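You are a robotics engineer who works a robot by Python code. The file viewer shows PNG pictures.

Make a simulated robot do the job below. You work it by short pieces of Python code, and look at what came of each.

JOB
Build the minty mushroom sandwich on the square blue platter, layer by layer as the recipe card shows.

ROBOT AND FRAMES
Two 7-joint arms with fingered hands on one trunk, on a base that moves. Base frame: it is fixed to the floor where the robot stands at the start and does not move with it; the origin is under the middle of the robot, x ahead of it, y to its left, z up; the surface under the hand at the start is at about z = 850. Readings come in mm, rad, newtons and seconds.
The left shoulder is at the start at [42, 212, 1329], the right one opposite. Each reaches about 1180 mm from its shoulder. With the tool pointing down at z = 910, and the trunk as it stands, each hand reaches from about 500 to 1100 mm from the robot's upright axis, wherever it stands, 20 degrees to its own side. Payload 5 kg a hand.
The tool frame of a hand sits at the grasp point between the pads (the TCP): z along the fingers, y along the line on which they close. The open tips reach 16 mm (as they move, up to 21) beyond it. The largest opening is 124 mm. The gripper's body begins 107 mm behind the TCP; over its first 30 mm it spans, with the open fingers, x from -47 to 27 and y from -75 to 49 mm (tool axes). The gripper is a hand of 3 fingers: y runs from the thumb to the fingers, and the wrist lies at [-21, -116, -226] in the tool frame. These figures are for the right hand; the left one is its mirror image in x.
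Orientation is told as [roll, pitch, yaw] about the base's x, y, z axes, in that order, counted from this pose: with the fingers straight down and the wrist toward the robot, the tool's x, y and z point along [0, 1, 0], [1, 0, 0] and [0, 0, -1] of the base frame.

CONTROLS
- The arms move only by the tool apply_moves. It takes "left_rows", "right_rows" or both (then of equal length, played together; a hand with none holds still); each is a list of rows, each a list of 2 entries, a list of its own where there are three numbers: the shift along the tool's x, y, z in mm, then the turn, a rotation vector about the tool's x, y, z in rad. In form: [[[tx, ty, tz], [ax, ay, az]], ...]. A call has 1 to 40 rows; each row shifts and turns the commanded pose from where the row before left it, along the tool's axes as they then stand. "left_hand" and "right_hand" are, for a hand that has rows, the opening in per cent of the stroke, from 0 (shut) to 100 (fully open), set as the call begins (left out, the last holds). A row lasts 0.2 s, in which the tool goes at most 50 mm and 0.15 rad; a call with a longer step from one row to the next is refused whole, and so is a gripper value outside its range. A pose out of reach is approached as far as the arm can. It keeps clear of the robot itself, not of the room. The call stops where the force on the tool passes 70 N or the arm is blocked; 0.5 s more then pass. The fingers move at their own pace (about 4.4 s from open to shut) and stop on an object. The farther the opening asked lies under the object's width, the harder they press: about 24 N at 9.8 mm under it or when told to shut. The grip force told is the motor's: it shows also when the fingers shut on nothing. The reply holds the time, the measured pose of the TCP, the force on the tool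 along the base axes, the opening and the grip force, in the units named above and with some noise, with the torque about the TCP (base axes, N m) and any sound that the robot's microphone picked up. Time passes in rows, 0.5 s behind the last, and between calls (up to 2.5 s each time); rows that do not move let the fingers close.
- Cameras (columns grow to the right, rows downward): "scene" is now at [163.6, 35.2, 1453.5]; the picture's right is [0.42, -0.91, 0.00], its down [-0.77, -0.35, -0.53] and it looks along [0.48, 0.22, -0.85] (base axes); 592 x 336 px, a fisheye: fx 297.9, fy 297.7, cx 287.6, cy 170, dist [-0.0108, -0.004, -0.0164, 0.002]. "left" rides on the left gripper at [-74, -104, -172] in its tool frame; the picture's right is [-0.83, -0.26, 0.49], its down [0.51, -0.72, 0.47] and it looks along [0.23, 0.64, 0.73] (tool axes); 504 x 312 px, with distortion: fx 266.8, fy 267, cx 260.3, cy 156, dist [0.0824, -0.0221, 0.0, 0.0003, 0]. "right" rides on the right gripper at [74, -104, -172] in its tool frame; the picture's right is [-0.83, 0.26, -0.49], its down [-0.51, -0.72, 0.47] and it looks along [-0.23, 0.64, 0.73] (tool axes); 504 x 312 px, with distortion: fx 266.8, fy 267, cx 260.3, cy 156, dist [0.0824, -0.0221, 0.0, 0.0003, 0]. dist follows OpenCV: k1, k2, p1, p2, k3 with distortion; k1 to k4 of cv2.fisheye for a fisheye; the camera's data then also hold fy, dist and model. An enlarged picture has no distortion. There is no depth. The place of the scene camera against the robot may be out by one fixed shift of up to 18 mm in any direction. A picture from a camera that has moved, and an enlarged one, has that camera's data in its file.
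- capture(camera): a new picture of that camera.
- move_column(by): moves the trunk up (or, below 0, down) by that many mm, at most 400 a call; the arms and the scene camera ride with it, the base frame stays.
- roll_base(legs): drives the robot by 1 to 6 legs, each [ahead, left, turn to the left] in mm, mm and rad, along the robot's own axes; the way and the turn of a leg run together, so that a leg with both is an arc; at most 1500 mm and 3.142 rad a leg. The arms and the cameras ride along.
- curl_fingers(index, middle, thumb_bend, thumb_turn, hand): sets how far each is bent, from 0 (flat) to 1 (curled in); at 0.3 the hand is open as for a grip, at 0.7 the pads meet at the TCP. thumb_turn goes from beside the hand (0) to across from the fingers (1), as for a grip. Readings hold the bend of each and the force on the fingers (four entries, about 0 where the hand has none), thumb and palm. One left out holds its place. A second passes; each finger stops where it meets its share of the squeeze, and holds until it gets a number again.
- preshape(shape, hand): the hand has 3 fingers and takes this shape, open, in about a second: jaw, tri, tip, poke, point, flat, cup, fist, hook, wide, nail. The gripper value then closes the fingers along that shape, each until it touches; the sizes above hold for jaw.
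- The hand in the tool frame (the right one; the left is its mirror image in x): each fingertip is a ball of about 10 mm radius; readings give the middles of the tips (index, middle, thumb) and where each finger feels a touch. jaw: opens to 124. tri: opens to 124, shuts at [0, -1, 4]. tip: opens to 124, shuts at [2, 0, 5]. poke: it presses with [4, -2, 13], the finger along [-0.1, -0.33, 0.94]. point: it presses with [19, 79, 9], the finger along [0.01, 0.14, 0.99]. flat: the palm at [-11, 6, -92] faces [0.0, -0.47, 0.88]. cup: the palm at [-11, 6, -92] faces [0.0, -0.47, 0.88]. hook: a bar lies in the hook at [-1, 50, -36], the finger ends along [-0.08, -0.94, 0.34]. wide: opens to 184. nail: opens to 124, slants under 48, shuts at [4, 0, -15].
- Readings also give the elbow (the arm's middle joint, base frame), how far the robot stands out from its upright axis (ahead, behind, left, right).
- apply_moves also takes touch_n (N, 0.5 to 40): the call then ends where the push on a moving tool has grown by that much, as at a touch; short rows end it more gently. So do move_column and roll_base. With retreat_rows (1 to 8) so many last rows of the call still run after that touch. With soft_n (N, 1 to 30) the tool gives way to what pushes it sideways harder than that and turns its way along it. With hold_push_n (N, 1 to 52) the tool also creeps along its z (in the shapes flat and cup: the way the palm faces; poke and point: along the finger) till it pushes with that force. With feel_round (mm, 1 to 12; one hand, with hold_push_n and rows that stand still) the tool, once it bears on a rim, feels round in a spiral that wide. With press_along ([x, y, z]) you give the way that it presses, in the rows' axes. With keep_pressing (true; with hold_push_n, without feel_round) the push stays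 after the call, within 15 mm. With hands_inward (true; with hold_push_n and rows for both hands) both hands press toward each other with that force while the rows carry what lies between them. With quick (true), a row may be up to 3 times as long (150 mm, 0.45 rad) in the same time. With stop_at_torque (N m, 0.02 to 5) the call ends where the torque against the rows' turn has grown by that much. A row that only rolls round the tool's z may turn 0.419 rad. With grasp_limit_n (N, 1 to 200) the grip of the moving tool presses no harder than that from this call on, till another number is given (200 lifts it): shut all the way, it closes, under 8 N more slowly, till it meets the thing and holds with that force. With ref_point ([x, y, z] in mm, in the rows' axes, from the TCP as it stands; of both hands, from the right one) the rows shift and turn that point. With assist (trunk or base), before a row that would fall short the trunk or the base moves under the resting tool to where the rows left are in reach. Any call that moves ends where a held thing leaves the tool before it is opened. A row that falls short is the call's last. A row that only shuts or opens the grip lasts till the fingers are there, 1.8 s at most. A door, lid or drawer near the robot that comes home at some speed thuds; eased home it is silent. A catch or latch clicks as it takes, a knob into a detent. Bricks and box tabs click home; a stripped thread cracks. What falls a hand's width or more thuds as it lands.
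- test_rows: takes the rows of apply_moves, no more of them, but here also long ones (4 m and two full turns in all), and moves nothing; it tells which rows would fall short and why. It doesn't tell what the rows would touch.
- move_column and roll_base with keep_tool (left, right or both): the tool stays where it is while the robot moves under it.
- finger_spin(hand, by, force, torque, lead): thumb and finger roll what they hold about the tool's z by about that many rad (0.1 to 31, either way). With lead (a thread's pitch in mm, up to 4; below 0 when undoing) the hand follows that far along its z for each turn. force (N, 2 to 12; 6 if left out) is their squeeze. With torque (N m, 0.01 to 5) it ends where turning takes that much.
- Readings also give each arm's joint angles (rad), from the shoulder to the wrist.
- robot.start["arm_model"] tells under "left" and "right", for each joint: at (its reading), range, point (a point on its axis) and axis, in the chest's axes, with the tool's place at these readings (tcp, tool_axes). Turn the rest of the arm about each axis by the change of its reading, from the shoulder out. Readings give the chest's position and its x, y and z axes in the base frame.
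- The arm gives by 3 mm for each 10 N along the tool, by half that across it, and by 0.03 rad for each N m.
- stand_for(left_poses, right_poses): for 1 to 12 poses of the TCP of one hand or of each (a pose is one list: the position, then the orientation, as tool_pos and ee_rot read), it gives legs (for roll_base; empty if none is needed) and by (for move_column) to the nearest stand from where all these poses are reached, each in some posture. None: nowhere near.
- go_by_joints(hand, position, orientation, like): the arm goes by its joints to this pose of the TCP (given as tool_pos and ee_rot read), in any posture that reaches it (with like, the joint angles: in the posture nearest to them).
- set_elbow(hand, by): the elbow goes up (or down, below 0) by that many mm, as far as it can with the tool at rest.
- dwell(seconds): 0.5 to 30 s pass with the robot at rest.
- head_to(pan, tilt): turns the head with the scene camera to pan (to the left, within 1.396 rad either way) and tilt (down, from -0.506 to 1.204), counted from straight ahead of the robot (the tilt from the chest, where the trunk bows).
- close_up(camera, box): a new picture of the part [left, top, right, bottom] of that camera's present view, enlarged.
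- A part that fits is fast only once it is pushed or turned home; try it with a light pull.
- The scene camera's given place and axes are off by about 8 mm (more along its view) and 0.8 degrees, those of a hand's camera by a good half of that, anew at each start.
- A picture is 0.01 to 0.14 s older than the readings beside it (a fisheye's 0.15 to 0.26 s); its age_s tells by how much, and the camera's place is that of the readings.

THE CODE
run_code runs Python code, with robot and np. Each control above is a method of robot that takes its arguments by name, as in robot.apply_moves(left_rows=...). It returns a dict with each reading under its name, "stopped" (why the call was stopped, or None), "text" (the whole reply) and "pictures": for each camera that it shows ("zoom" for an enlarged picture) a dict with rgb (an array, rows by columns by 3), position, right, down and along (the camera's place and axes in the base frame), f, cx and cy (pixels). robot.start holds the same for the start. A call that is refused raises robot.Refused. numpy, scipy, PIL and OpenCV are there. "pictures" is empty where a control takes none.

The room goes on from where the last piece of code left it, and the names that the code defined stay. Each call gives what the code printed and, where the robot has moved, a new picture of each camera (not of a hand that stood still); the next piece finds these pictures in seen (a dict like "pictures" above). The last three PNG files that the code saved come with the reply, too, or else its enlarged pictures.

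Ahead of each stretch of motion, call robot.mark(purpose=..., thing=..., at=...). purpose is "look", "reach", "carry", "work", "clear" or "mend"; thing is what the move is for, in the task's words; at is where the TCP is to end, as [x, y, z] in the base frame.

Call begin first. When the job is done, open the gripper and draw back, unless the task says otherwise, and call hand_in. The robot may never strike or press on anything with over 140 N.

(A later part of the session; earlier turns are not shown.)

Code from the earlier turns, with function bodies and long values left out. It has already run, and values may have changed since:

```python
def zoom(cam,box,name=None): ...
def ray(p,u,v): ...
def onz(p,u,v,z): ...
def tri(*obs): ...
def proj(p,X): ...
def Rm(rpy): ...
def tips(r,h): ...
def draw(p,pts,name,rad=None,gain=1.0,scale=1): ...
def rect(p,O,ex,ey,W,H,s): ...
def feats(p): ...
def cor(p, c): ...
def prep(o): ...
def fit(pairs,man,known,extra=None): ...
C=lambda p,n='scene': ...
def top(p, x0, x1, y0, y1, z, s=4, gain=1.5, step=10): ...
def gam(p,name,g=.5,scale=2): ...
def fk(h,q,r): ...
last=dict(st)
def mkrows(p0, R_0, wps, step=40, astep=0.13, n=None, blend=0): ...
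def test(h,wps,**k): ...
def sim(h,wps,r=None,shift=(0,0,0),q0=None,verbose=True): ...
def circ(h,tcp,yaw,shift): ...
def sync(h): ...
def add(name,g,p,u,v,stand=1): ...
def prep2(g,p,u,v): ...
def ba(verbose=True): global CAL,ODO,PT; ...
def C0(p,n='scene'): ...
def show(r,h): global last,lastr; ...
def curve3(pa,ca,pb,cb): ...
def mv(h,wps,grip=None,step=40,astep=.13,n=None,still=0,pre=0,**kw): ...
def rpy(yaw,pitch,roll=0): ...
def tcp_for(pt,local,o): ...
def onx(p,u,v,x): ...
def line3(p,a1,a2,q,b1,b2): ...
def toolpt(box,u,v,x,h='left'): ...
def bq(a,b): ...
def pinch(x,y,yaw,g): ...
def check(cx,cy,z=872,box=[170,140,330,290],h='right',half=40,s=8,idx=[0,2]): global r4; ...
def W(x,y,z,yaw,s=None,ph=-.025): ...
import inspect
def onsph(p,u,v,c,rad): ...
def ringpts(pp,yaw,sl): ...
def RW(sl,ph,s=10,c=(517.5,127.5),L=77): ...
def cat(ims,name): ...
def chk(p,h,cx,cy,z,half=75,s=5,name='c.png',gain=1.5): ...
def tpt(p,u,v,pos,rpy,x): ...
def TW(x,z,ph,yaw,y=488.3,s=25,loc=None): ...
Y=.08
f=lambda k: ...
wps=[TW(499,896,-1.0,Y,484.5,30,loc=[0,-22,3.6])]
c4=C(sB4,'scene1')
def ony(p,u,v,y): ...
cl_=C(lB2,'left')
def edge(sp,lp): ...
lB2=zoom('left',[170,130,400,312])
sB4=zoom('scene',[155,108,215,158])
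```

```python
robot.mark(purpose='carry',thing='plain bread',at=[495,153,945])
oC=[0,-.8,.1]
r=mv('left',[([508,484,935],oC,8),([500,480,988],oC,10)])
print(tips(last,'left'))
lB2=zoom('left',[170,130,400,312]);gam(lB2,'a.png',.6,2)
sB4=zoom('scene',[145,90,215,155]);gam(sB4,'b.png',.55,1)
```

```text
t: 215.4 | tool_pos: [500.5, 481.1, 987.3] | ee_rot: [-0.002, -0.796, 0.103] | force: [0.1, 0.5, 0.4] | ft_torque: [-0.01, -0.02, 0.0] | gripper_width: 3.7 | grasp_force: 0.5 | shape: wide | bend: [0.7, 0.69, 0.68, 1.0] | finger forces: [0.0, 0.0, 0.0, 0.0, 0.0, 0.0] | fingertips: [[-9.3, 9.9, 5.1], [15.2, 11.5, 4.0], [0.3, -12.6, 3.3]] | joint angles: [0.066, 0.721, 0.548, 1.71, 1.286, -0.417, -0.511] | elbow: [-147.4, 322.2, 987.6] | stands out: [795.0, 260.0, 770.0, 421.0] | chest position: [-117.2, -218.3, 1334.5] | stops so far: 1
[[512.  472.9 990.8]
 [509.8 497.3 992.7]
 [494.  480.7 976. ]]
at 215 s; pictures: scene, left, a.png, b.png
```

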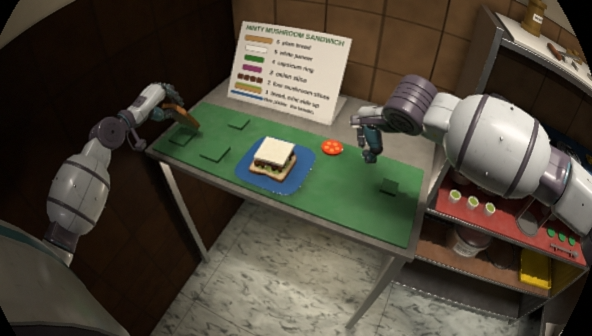

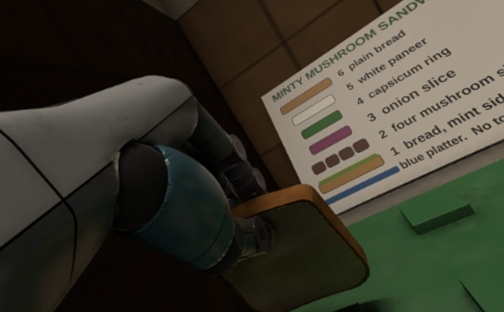

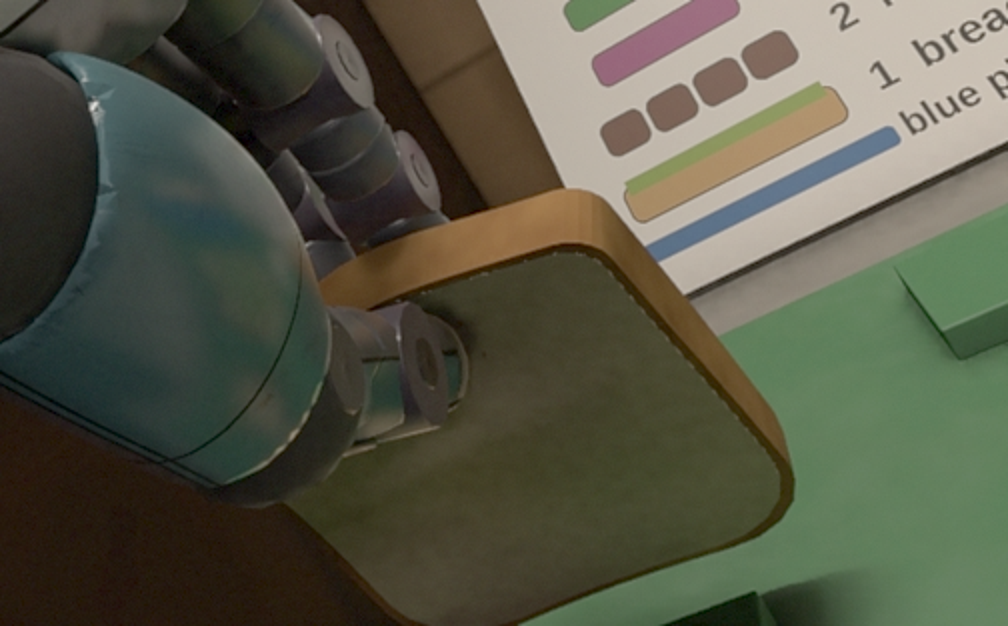

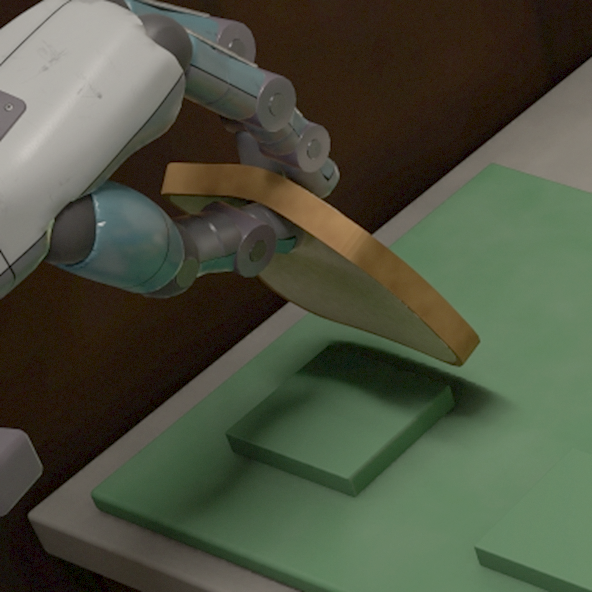

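```python
c4=C(sB4,'scene1');cl_=C(lB2,'left')
so=[(262,278),(285,298),(310,312),(360,328),(410,347),(445,361),(458,362),(455,352),(430,326),(400,297),(370,275),(335,249),(315,234),(285,216),(262,203)]
lo=np.array([(290,505),(340,562),(390,612),(530,618),(600,590),(670,565),(735,540),(772,510),(779,480),(762,440),(700,357),(640,290),(600,255),(560,253),(480,275),(420,294)])/2
curve3(cl_,lo,c4,so)
```

```text
[290. 505.] []
[340. 562.] [([579.0, 597.0, 895.0], np.float64(0.1))]
[390. 612.] [([529.0, 552.0, 903.0], np.float64(0.1)), ([614.0, 616.0, 850.0], np.float64(0.2))]
[530. 618.] [([546.0, 525.0, 876.0], np.float64(0.2)), ([610.0, 563.0, 832.0], np.float64(0.0))]
[600. 590.] [([544.0, 501.0, 879.0], np.float64(0.1)), ([587.0, 521.0, 849.0], np.float64(0.1))]
[670. 565.] [([545.0, 479.0, 878.0], np.float64(0.1)), ([568.0, 488.0, 863.0], np.float64(0.0))]
[735. 540.] [([548.0, 461.0, 877.0], np.float64(0.2))]
[772. 510.] [([535.0, 445.0, 891.0], np.float64(1.1))]
[779. 480.] [([525.0, 437.0, 903.0], np.float64(0.0)), ([529.0, 438.0, 900.0], np.float64(0.1))]
[762. 440.] [([505.0, 431.0, 925.0], np.float64(0.1)), ([524.0, 435.0, 914.0], np.float64(0.0))]
[700. 357.] [([475.0, 426.0, 961.0], np.float64(0.2)), ([510.0, 434.0, 945.0], np.float64(0.0))]
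[640. 290.] [([454.0, 423.0, 984.0], np.float64(0.0)), ([497.0, 434.0, 969.0], np.float64(0.0))]
[600. 255.] [([448.0, 424.0, 994.0], np.float64(0.0)), ([490.0, 436.0, 981.0], np.float64(0.1))]
[560. 253.] [([448.0, 429.0, 997.0], np.float64(0.1)), ([489.0, 442.0, 985.0], np.float64(0.0))]
[480. 275.] [([492.0, 460.0, 987.0], np.float64(0.1))]
[420. 294.] [([492.0, 474.0, 989.0], np.float64(0.1))]
at 215 s; pictures: none, as the robot has not moved
```

```python
oD=[0,-.82,.2]
wps=[([508,445,1012],[0,-.8,.12],18),([530,330,1040],[0,-.8,.15],28),([546,190,1042],oD,28),([549,156,1040],oD,16)]
test('left',wps+[([495,150,945],[0,-1.05,.2])])
r=mv('left',wps)
print(tips(last,'left'))
lB2=zoom('left',[170,130,400,312]);gam(lB2,'a.png',.6,2)
sB4=zoom('scene',[225,80,325,200]);gam(sB4,'b.png',.7,2)
rB4=zoom('right',[0,0,200,150]);gam(rB4,'c.png',.7,1)
```

```text
every row is in reach
left fingertips at the last pose, as now bent (base frame): [[507.0, 144.0, 951.0], [503.0, 168.0, 951.0], [493.0, 151.0, 932.0]]
t: 218.7 | tool_pos: [550.0, 155.3, 1038.4] | ee_rot: [0.0, -0.815, 0.2] | force: [-1.0, 0.0, 0.1] | ft_torque: [-0.01, 0.02, 0.01] | gripper_width: 3.7 | grasp_force: 0.3 | shape: wide | bend: [0.7, 0.69, 0.68, 1.0] | finger forces: [0.0, 0.1, 0.0, 0.0, 0.0, 0.0] | fingertips: [[-9.3, 9.9, 5.1], [15.2, 11.5, 4.0], [0.3, -12.6, 3.3]] | joint angles: [0.311, 0.209, 0.213, 2.204, 0.058, -0.791, 0.161] | elbow: [-60.9, 99.6, 862.6] | stands out: [795.0, 260.0, 432.0, 421.0] | chest position: [-117.2, -218.6, 1334.5] | stops so far: 1
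[[ 562.1  148.3 1042.1]
 [ 557.6  172.3 1044. ]
 [ 543.8  154.4 1027. ]]
at 219 s; pictures: scene, left, a.png, b.png, c.png
```

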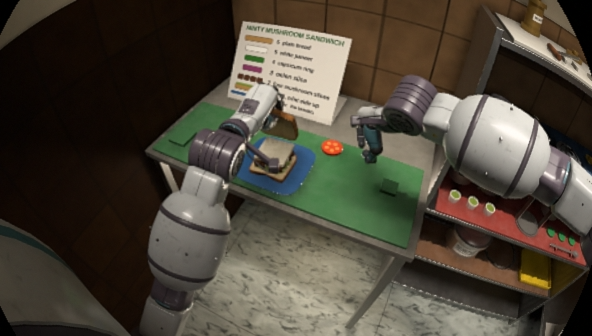

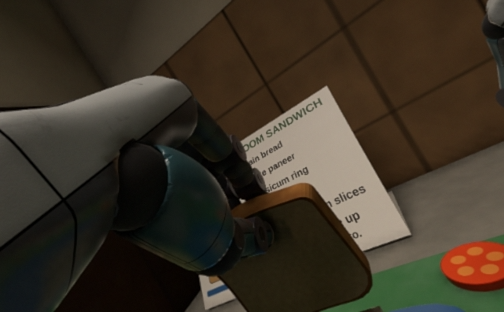

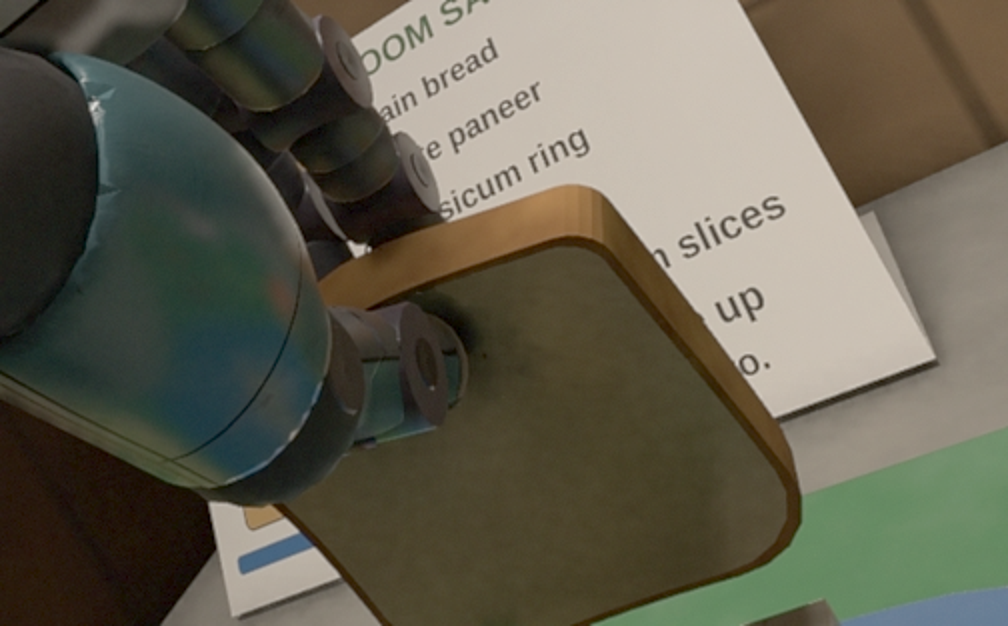

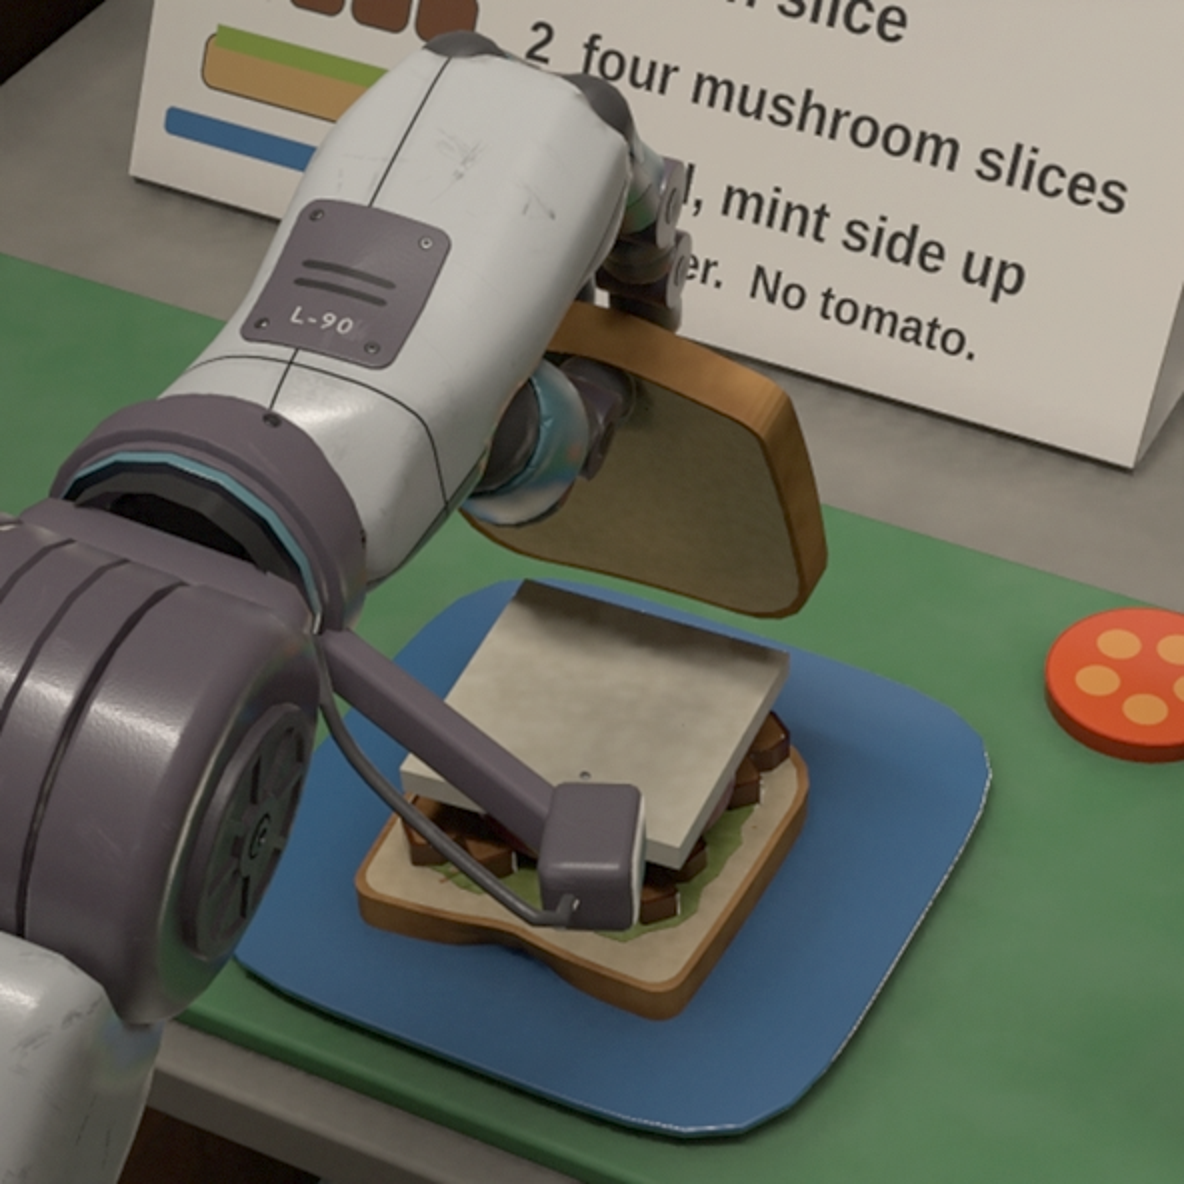

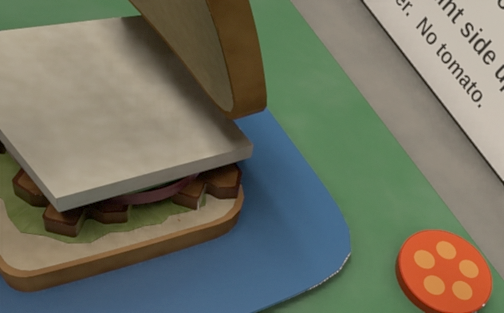

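```python
c4=C(sB4,'scene1');cl_=C(lB2,'left');cr_=C(rB4,'right')
so=np.array([(467,520),(490,542),(520,557),(600,577),(680,597),(745,614),(780,617),(798,605),(799,580),(782,510),(762,440),(745,420),(690,393),(630,368)])/2
print('right');curve3(cr_,[(135,8),(155,34),(180,64),(205,93),(222,113),(233,112),(228,85),(216,35)],c4,so)
lo=np.array([(290,515),(340,575),(600,617),(670,594),(735,573),(775,545),(788,505),(768,455),(700,360),(640,285),(603,247),(560,245),(480,268),(420,292)])/2
print('left');curve3(cl_,lo,c4,so)
print(tri((c4,395,327),(cr_,253,143)),tri((c4,395,327),(cl_,412,300)))
```

```text
right
[270  16] [([558.0, 172.0, 952.0], np.float64(0.1)), ([523.0, 87.0, 1023.0], np.float64(0.2))]
[310  68] [([558.0, 155.0, 954.0], np.float64(0.1)), ([529.0, 89.0, 1013.0], np.float64(0.1))]
[360 128] [([560.0, 138.0, 954.0], np.float64(0.0)), ([538.0, 92.0, 999.0], np.float64(0.3))]
[410 186] [([562.0, 122.0, 954.0], np.float64(0.1)), ([549.0, 98.0, 979.0], np.float64(0.0))]
[444 226] [([564.0, 110.0, 955.0], np.float64(0.7))]
[466 224] [([572.0, 116.0, 947.0], np.float64(0.0)), ([570.0, 113.0, 951.0], np.float64(0.0))]
[456 170] [([593.0, 157.0, 921.0], np.float64(0.1)), ([561.0, 104.0, 975.0], np.float64(0.2))]
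[432  70] [([633.0, 244.0, 872.0], np.float64(0.1)), ([555.0, 105.0, 998.0], np.float64(0.1))]
left
[290. 515.] [([474.0, 143.0, 1037.0], np.float64(0.0))]
[340. 575.] [([506.0, 173.0, 1007.0], np.float64(0.2))]
[600. 617.] [([574.0, 172.0, 936.0], np.float64(0.0))]
[670. 594.] [([580.0, 154.0, 934.0], np.float64(0.1)), ([1079.0, 420.0, 572.0], np.float64(0.4))]
[735. 573.] [([584.0, 138.0, 931.0], np.float64(0.0)), ([791.0, 230.0, 782.0], np.float64(0.2))]
[775. 545.] [([579.0, 123.0, 939.0], np.float64(0.0)), ([654.0, 152.0, 887.0], np.float64(0.3))]
[788. 505.] [([558.0, 108.0, 962.0], np.float64(0.1)), ([591.0, 119.0, 940.0], np.float64(0.0))]
[768. 455.] [([525.0, 95.0, 993.0], np.float64(0.0)), ([574.0, 111.0, 964.0], np.float64(0.2))]
[700. 360.] [([484.0, 82.0, 1032.0], np.float64(0.1)), ([561.0, 109.0, 996.0], np.float64(0.2))]
[640. 285.] [([465.0, 77.0, 1050.0], np.float64(0.1)), ([550.0, 108.0, 1020.0], np.float64(0.2))]
[603. 247.] [([457.0, 76.0, 1058.0], np.float64(0.1)), ([547.0, 109.0, 1031.0], np.float64(0.1))]
[560. 245.] [([454.0, 78.0, 1061.0], np.float64(0.2)), ([546.0, 116.0, 1036.0], np.float64(0.2))]
[480. 268.] [([451.0, 85.0, 1063.0], np.float64(0.0)), ([546.0, 134.0, 1038.0], np.float64(0.1))]
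[420. 292.] [([449.0, 90.0, 1064.0], np.float64(0.0))]
(array([585.6, 118.8, 921.7]), [0.42363749530806777, 0.4236374953080377]) (array([603.3, 128.2, 903.4]), [0.3972379388673362, 0.3972379388672954])
at 219 s; pictures: none, as the robot has not moved
```

```python
lB2=zoom('left',[170,130,400,312]);gam(lB2,'a.png',.6,2)
sB4=zoom('scene',[225,80,325,200]);gam(sB4,'b.png',.7,2)
rB4=zoom('right',[0,0,200,150]);gam(rB4,'c.png',.7,2)
```

```text
at 219 s; pictures: a.png, b.png, c.png
```

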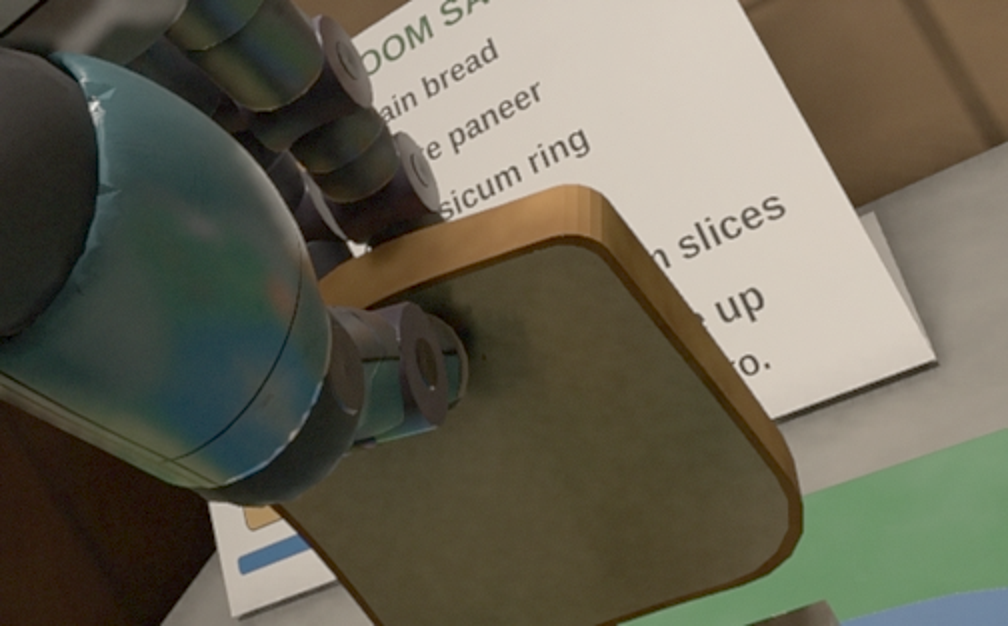

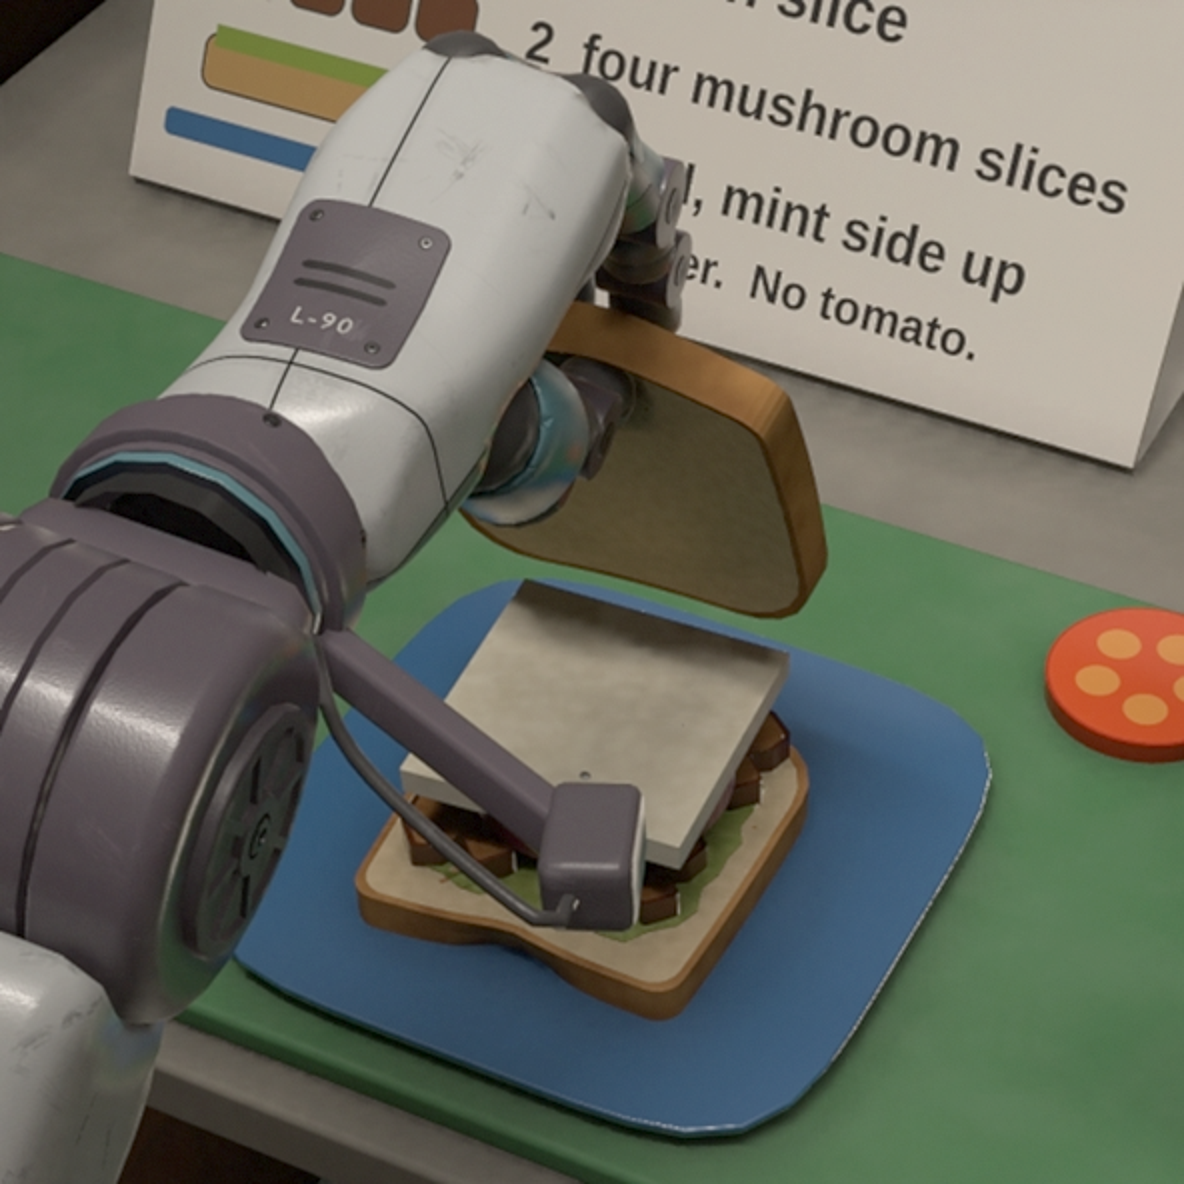

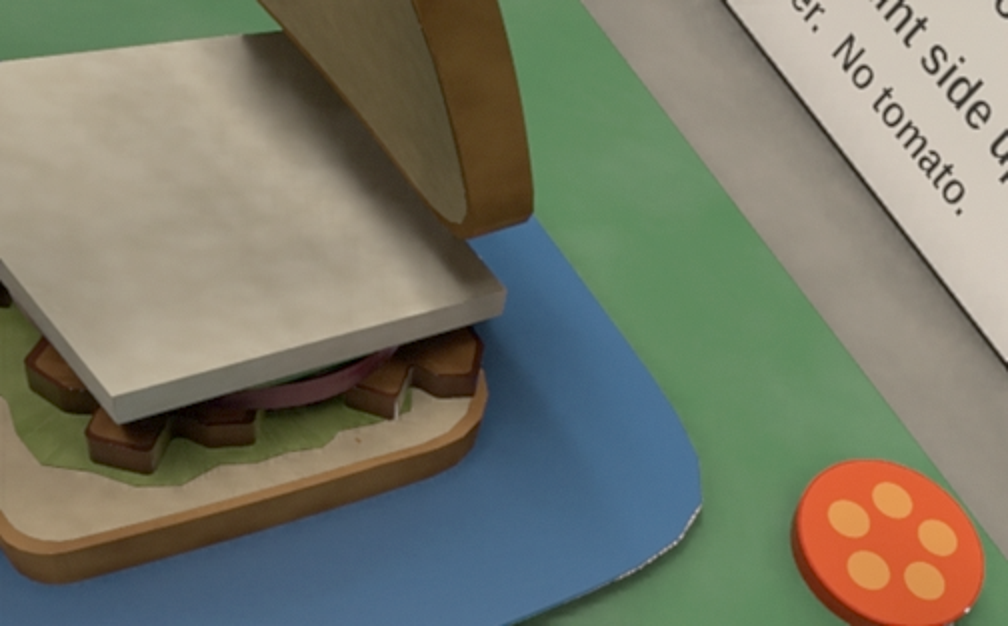

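```python
def UW(x,z,ph,s=12,dy=-6.5,loc=[0,-5,4],yaw=.2):
    o=[0,ph,yaw];return (np.round(tcp_for([x,157+(x-535)*.12+dy,z],loc,o),1).tolist(),o,s)
wps=[UW(565,1026,-.86,10),UW(564,1009,-.88,8),UW(550,1005.5,-.9,10),UW(529.4,994.7,-.95),UW(512.5,978.5,-1.0),UW(500.5,959,-1.03)]
test('left',wps)
r=mv('left',wps)
print(tips(last,'left'))
lB2=zoom('left',[170,130,400,312]);gam(lB2,'a.png',.6,1)
sB4=zoom('scene',[228,105,318,200]);gam(sB4,'b.png',.7,2)
rB4=zoom('right',[0,0,200,150]);gam(rB4,'c.png',.7,2)
```

```text
every row is in reach
left fingertips at the last pose, as now bent (base frame): [[512.0, 140.0, 971.0], [508.0, 164.0, 971.0], [497.0, 147.0, 952.0]]
t: 222.4 | tool_pos: [499.5, 147.7, 964.7] | ee_rot: [0.006, -1.027, 0.193] | force: [0.8, 0.3, 0.1] | ft_torque: [0.0, 0.0, 0.02] | gripper_width: 3.7 | grasp_force: 0.3 | shape: wide | bend: [0.7, 0.69, 0.68, 1.0] | finger forces: [0.0, 0.1, 0.0, 0.0, 0.0, 0.0] | fingertips: [[-9.3, 9.9, 5.1], [15.2, 11.5, 4.0], [0.3, -12.6, 3.3]] | joint angles: [0.066, 0.136, 0.211, 2.142, -0.152, -0.269, 0.319] | elbow: [-175.1, 64.7, 859.7] | stands out: [795.0, 260.0, 424.0, 421.0] | chest position: [-116.9, -218.3, 1334.4] | stops so far: 1
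[[510.6 140.4 970.5]
 [505.7 164.4 972.5]
 [495.8 147.3 952.2]]
at 222 s; pictures: scene, left, a.png, b.png, c.png
```

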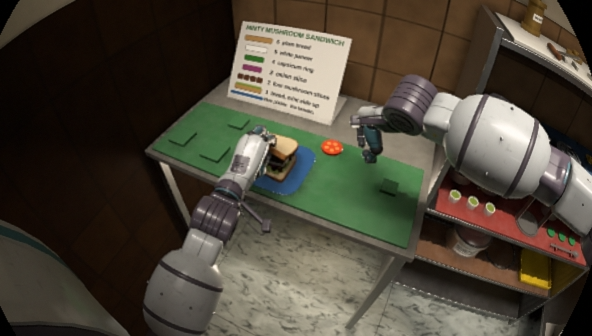

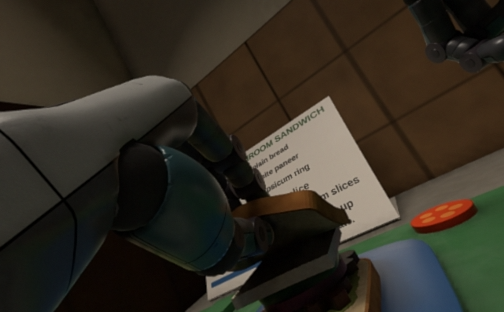

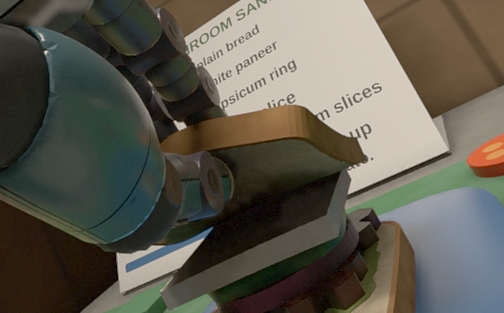

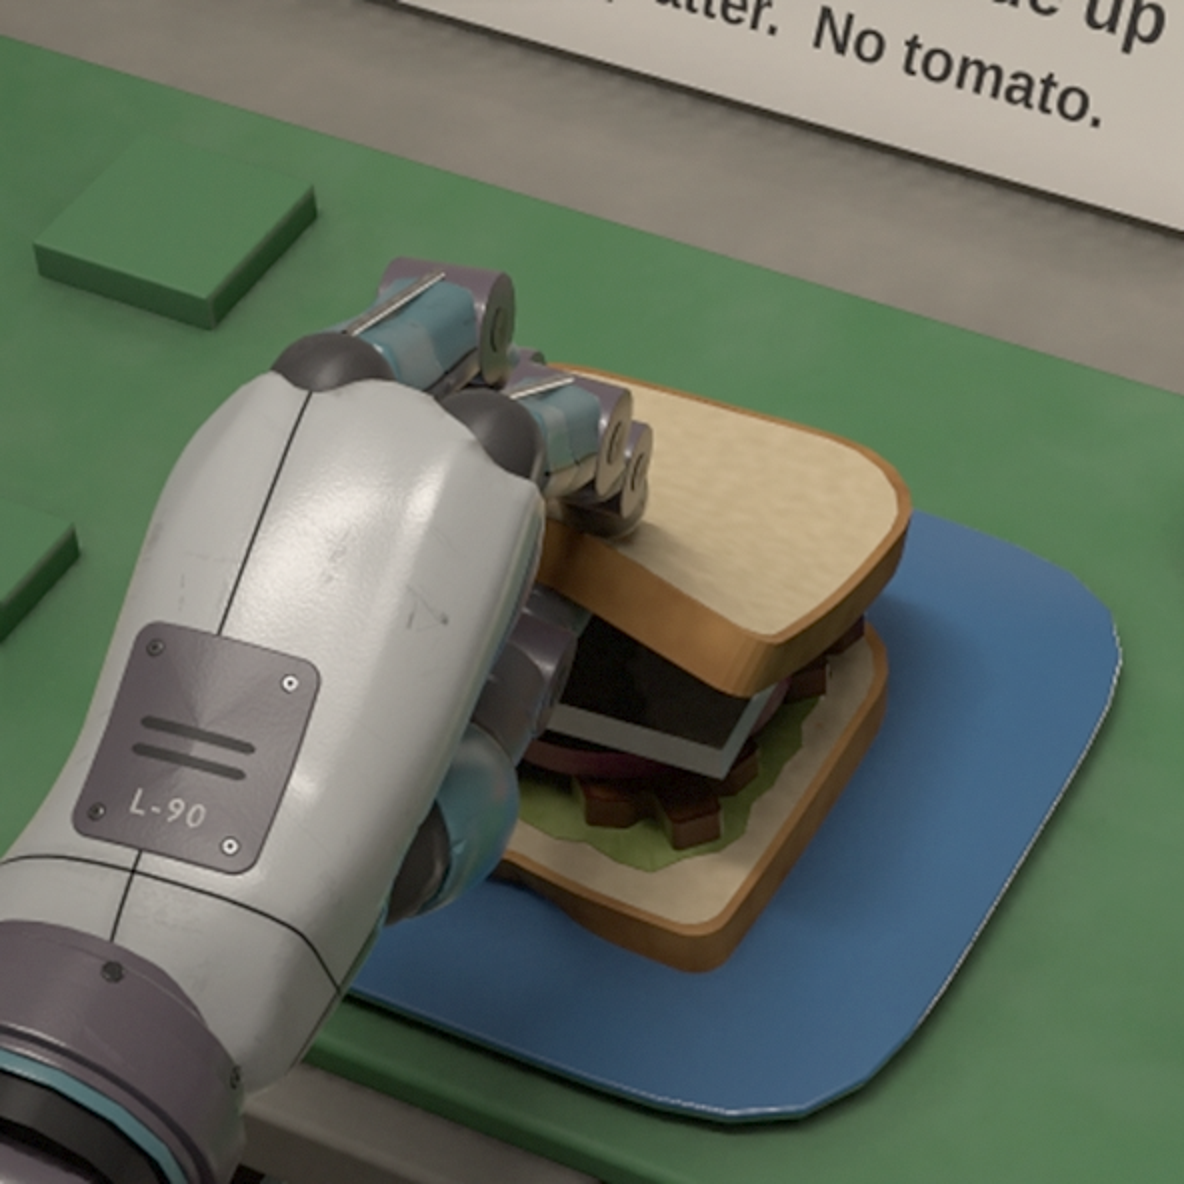

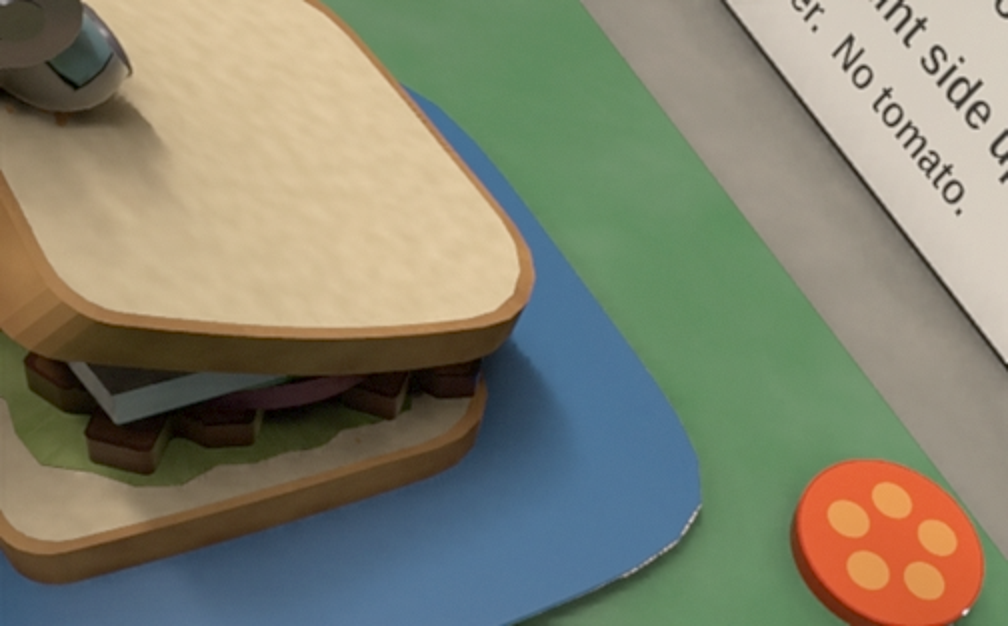

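```python
c4=C(sB4,'scene1');cr_=C(rB4,'right')
cat([top(c4,465,615,85,235,932,4,1.6),top(cr_,465,615,85,235,932,4,1.6),top(cr_,465,615,85,235,884,4,1.6)],'a.png')
so=np.array([(620,378),(720,403),(820,430),(880,458),(910,500),(900,535),(850,592),(800,635),(765,643),(730,625),(680,585)])/2
curve3(cr_,np.array([(380,65),(450,155),(510,228),(535,275),(515,315),(400,335),(250,333),(110,325),(55,285)])/2,c4,so)
```

```text
[380.  65.] [([582.0, 174.0, 937.0], np.float64(0.1))]
[450. 155.] [([582.0, 142.0, 940.0], np.float64(0.0))]
[510. 228.] [([588.0, 124.0, 935.0], np.float64(0.1))]
[535. 275.] [([590.0, 115.0, 930.0], np.float64(0.1))]
[515. 315.] [([580.0, 105.0, 929.0], np.float64(0.0)), ([649.0, 203.0, 801.0], np.float64(0.0))]
[400. 335.] [([553.0, 102.0, 932.0], np.float64(0.0)), ([577.0, 146.0, 876.0], np.float64(0.0))]
[250. 333.] [([524.0, 100.0, 943.0], np.float64(0.0)), ([525.0, 105.0, 937.0], np.float64(0.0))]
[110. 325.] [([499.0, 87.0, 967.0], np.float64(0.9))]
[ 55. 285.] [([490.0, 74.0, 991.0], np.float64(0.0)), ([495.0, 96.0, 967.0], np.float64(0.0))]
at 222 s; pictures: a.png
```

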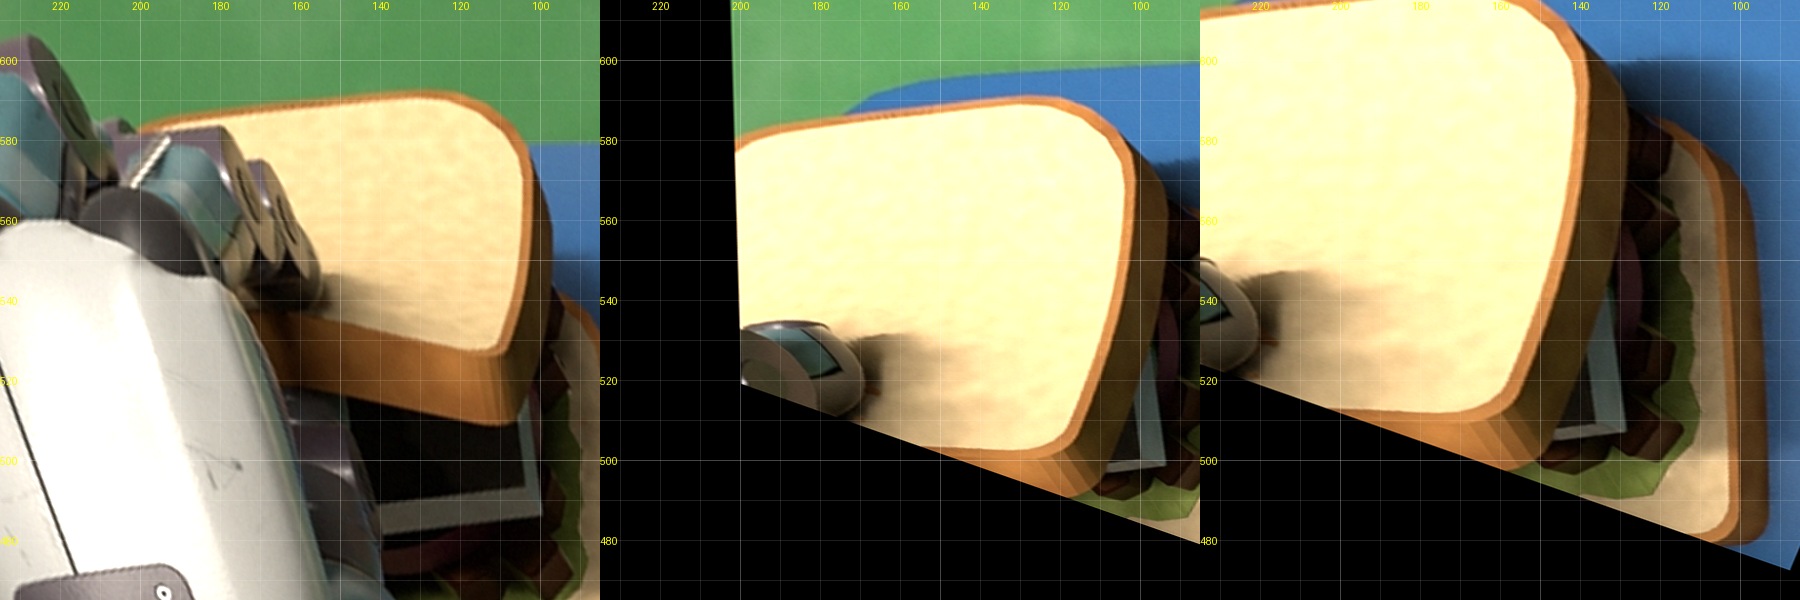

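```python
tl=[0,-24.5,4.5]
w1=[UW(492.5,942,-1.03,8,dy=-3)]
w2=[UW(479,925,-1.0,8,dy=-3,loc=tl)]
w3=[UW(468,918,-.95,7,dy=-3,loc=tl),UW(448,917,-.85,12,dy=-3,loc=tl)]
test('left',w1+w2+w3)
r=mv('left',w1)
robot.mark(purpose='clear',thing='plain bread',at=w3[-1][0])
r=mv('left',w2,grip=16,n=3,pre=2);print(tips(last,'left'))
r=mv('left',w3);print(tips(last,'left'))
lB2=zoom('left',[170,130,400,312]);gam(lB2,'a.png',.6,2)
sB4=zoom('scene',[228,105,318,200]);gam(sB4,'b.png',.7,1)
rB4=zoom('right',[0,0,200,150]);gam(rB4,'c.png',.7,1)
```

```text
every row is in reach
left fingertips at the last pose, as now bent (base frame): [[474.0, 141.0, 942.0], [470.0, 164.0, 943.0], [456.0, 146.0, 926.0]]
t: 223.4 | tool_pos: [493.3, 150.1, 946.1] | ee_rot: [0.004, -1.027, 0.195] | force: [0.5, -1.2, 0.3] | ft_torque: [0.02, 0.0, -0.01] | gripper_width: 3.7 | grasp_force: 0.6 | shape: wide | bend: [0.7, 0.69, 0.68, 1.0] | finger forces: [0.0, 0.0, 0.0, 0.1, 0.1, 0.0] | fingertips: [[-9.3, 9.9, 5.1], [15.2, 11.5, 4.0], [0.3, -12.6, 3.3]] | joint angles: [0.044, 0.126, 0.22, 2.121, -0.152, -0.223, 0.319] | elbow: [-186.4, 60.0, 860.2] | stands out: [795.0, 260.0, 425.0, 421.0] | chest position: [-117.1, -218.3, 1334.4] | stops so far: 1
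t: 225.3 | tool_pos: [489.3, 151.3, 948.3] | ee_rot: [0.001, -1.0, 0.197] | force: [0.6, -0.5, -0.5] | ft_torque: [-0.04, 0.03, -0.02] | gripper_width: 29.2 | grasp_force: 0.0 | shape: wide | bend: [0.61, 0.61, 0.61, 1.0] | finger forces: [0.0, 0.0, 0.0, 0.0, 0.1, 0.0] | fingertips: [[-8.7, 24.3, 4.5], [16.2, 23.7, 5.0], [-0.6, -25.9, 4.3]] | joint angles: [0.038, 0.141, 0.216, 2.138, -0.141, -0.269, 0.323] | elbow: [-189.6, 68.1, 863.6] | stands out: [795.0, 260.0, 427.0, 421.0] | chest position: [-117.0, -218.3, 1334.4] | stops so far: 1
[[507.6 146.1 966.3]
 [502.8 170.5 965.6]
 [479.2 148.7 924.2]]
t: 226.4 | tool_pos: [460.3, 146.9, 939.2] | ee_rot: [-0.003, -0.851, 0.203] | force: [0.2, 0.3, 0.7] | ft_torque: [0.01, 0.01, 0.03] | gripper_width: 29.2 | grasp_force: 0.1 | shape: wide | bend: [0.61, 0.61, 0.61, 1.0] | finger forces: [0.0, 0.0, 0.1, 0.0, 0.1, 0.0] | fingertips: [[-8.7, 24.3, 4.5], [16.2, 23.7, 5.0], [-0.6, -25.9, 4.3]] | joint angles: [-0.005, 0.194, 0.204, 2.227, -0.089, -0.469, 0.33] | elbow: [-206.2, 92.8, 870.9] | stands out: [795.0, 260.0, 429.0, 421.0] | chest position: [-117.4, -218.2, 1334.4] | stops so far: 1
[[481.  142.3 954.5]
 [476.1 166.7 953.7]
 [446.9 143.5 916.9]]
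at 226 s; pictures: scene, left, a.png, b.png, c.png
```

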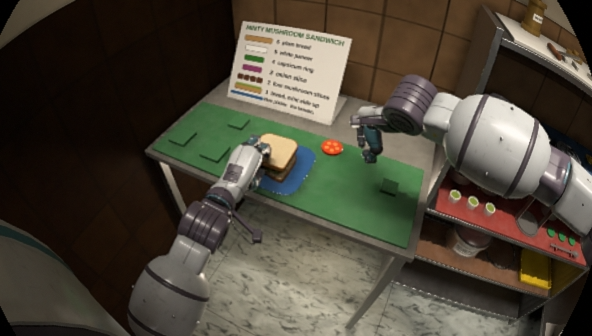

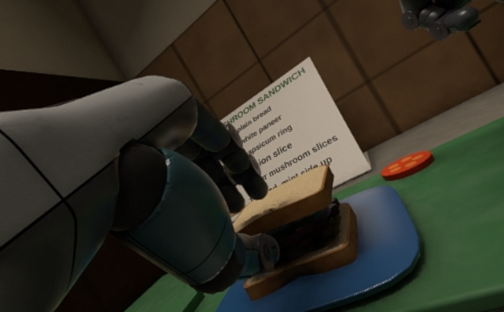

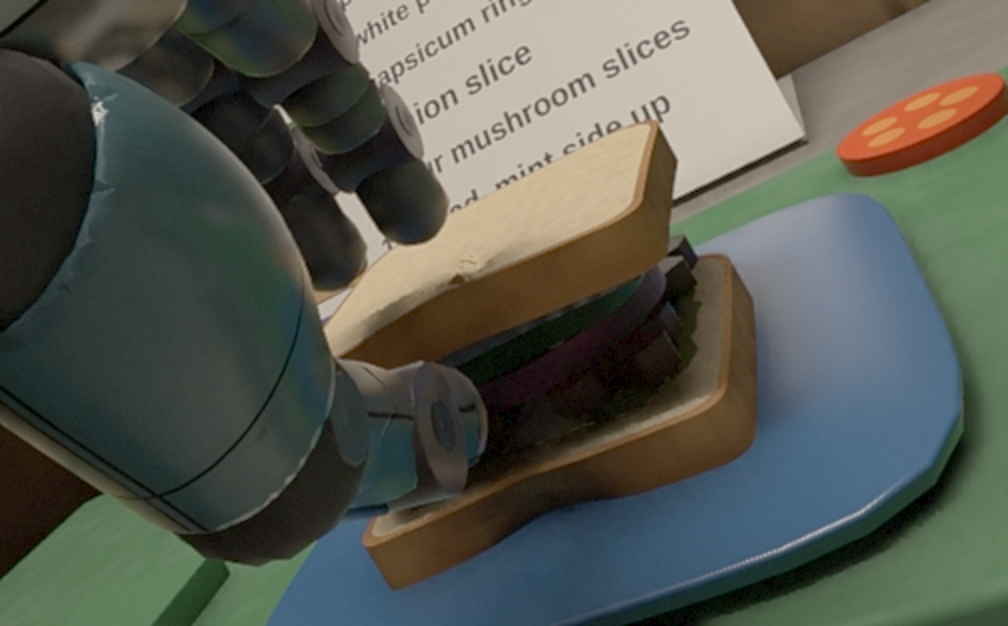

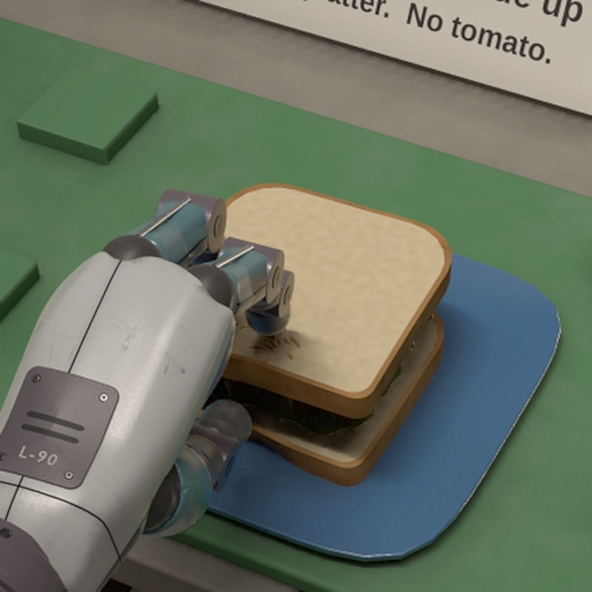

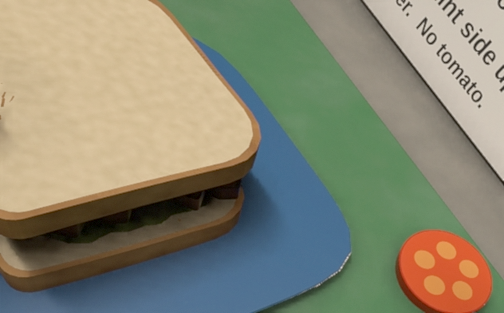

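```python
wps=[([452,165,990],[0,-.8,.2],25),([455,350,1015],[0,-.6,.16],42)]
robot.mark(purpose='clear',thing='plain bread',at=wps[-1][0])
test('left',wps)
r=mv('left',wps,grip=55)
sE=zoom('scene',[228,105,318,200]);gam(sE,'b.png',.7,2)
rE=zoom('right',[0,0,200,150]);gam(rE,'c.png',.5,2)
cat([top(C(sE,'scene1'),460,610,85,235,933,4,1.4),top(C(sE,'scene1'),460,610,85,235,884,4,1.4)],'a.png')
```

```text
every row is in reach
left fingertips at the last pose, as now bent (base frame): [[480.0, 346.0, 1024.0], [476.0, 371.0, 1024.0], [437.0, 348.0, 997.0]]
t: 228.8 | tool_pos: [456.4, 351.4, 1013.1] | ee_rot: [0.002, -0.603, 0.156] | force: [0.7, 0.8, -0.9] | ft_torque: [-0.01, 0.01, 0.01] | gripper_width: 102.0 | grasp_force: 0.0 | shape: wide | bend: [0.38, 0.38, 0.37, 0.99] | finger forces: [0.0, 0.0, 0.0, 0.0, 0.0, 0.0] | fingertips: [[-8.2, 59.7, 5.1], [15.6, 60.2, 4.7], [0.1, -62.4, 4.2]] | joint angles: [-0.087, 0.78, 0.496, 2.115, 0.557, -0.691, 0.358] | elbow: [-193.8, 339.6, 1011.1] | stands out: [795.0, 260.0, 667.0, 421.0] | chest position: [-117.2, -219.2, 1334.4] | stops so far: 1
at 229 s; pictures: scene, left, b.png, c.png, a.png
```

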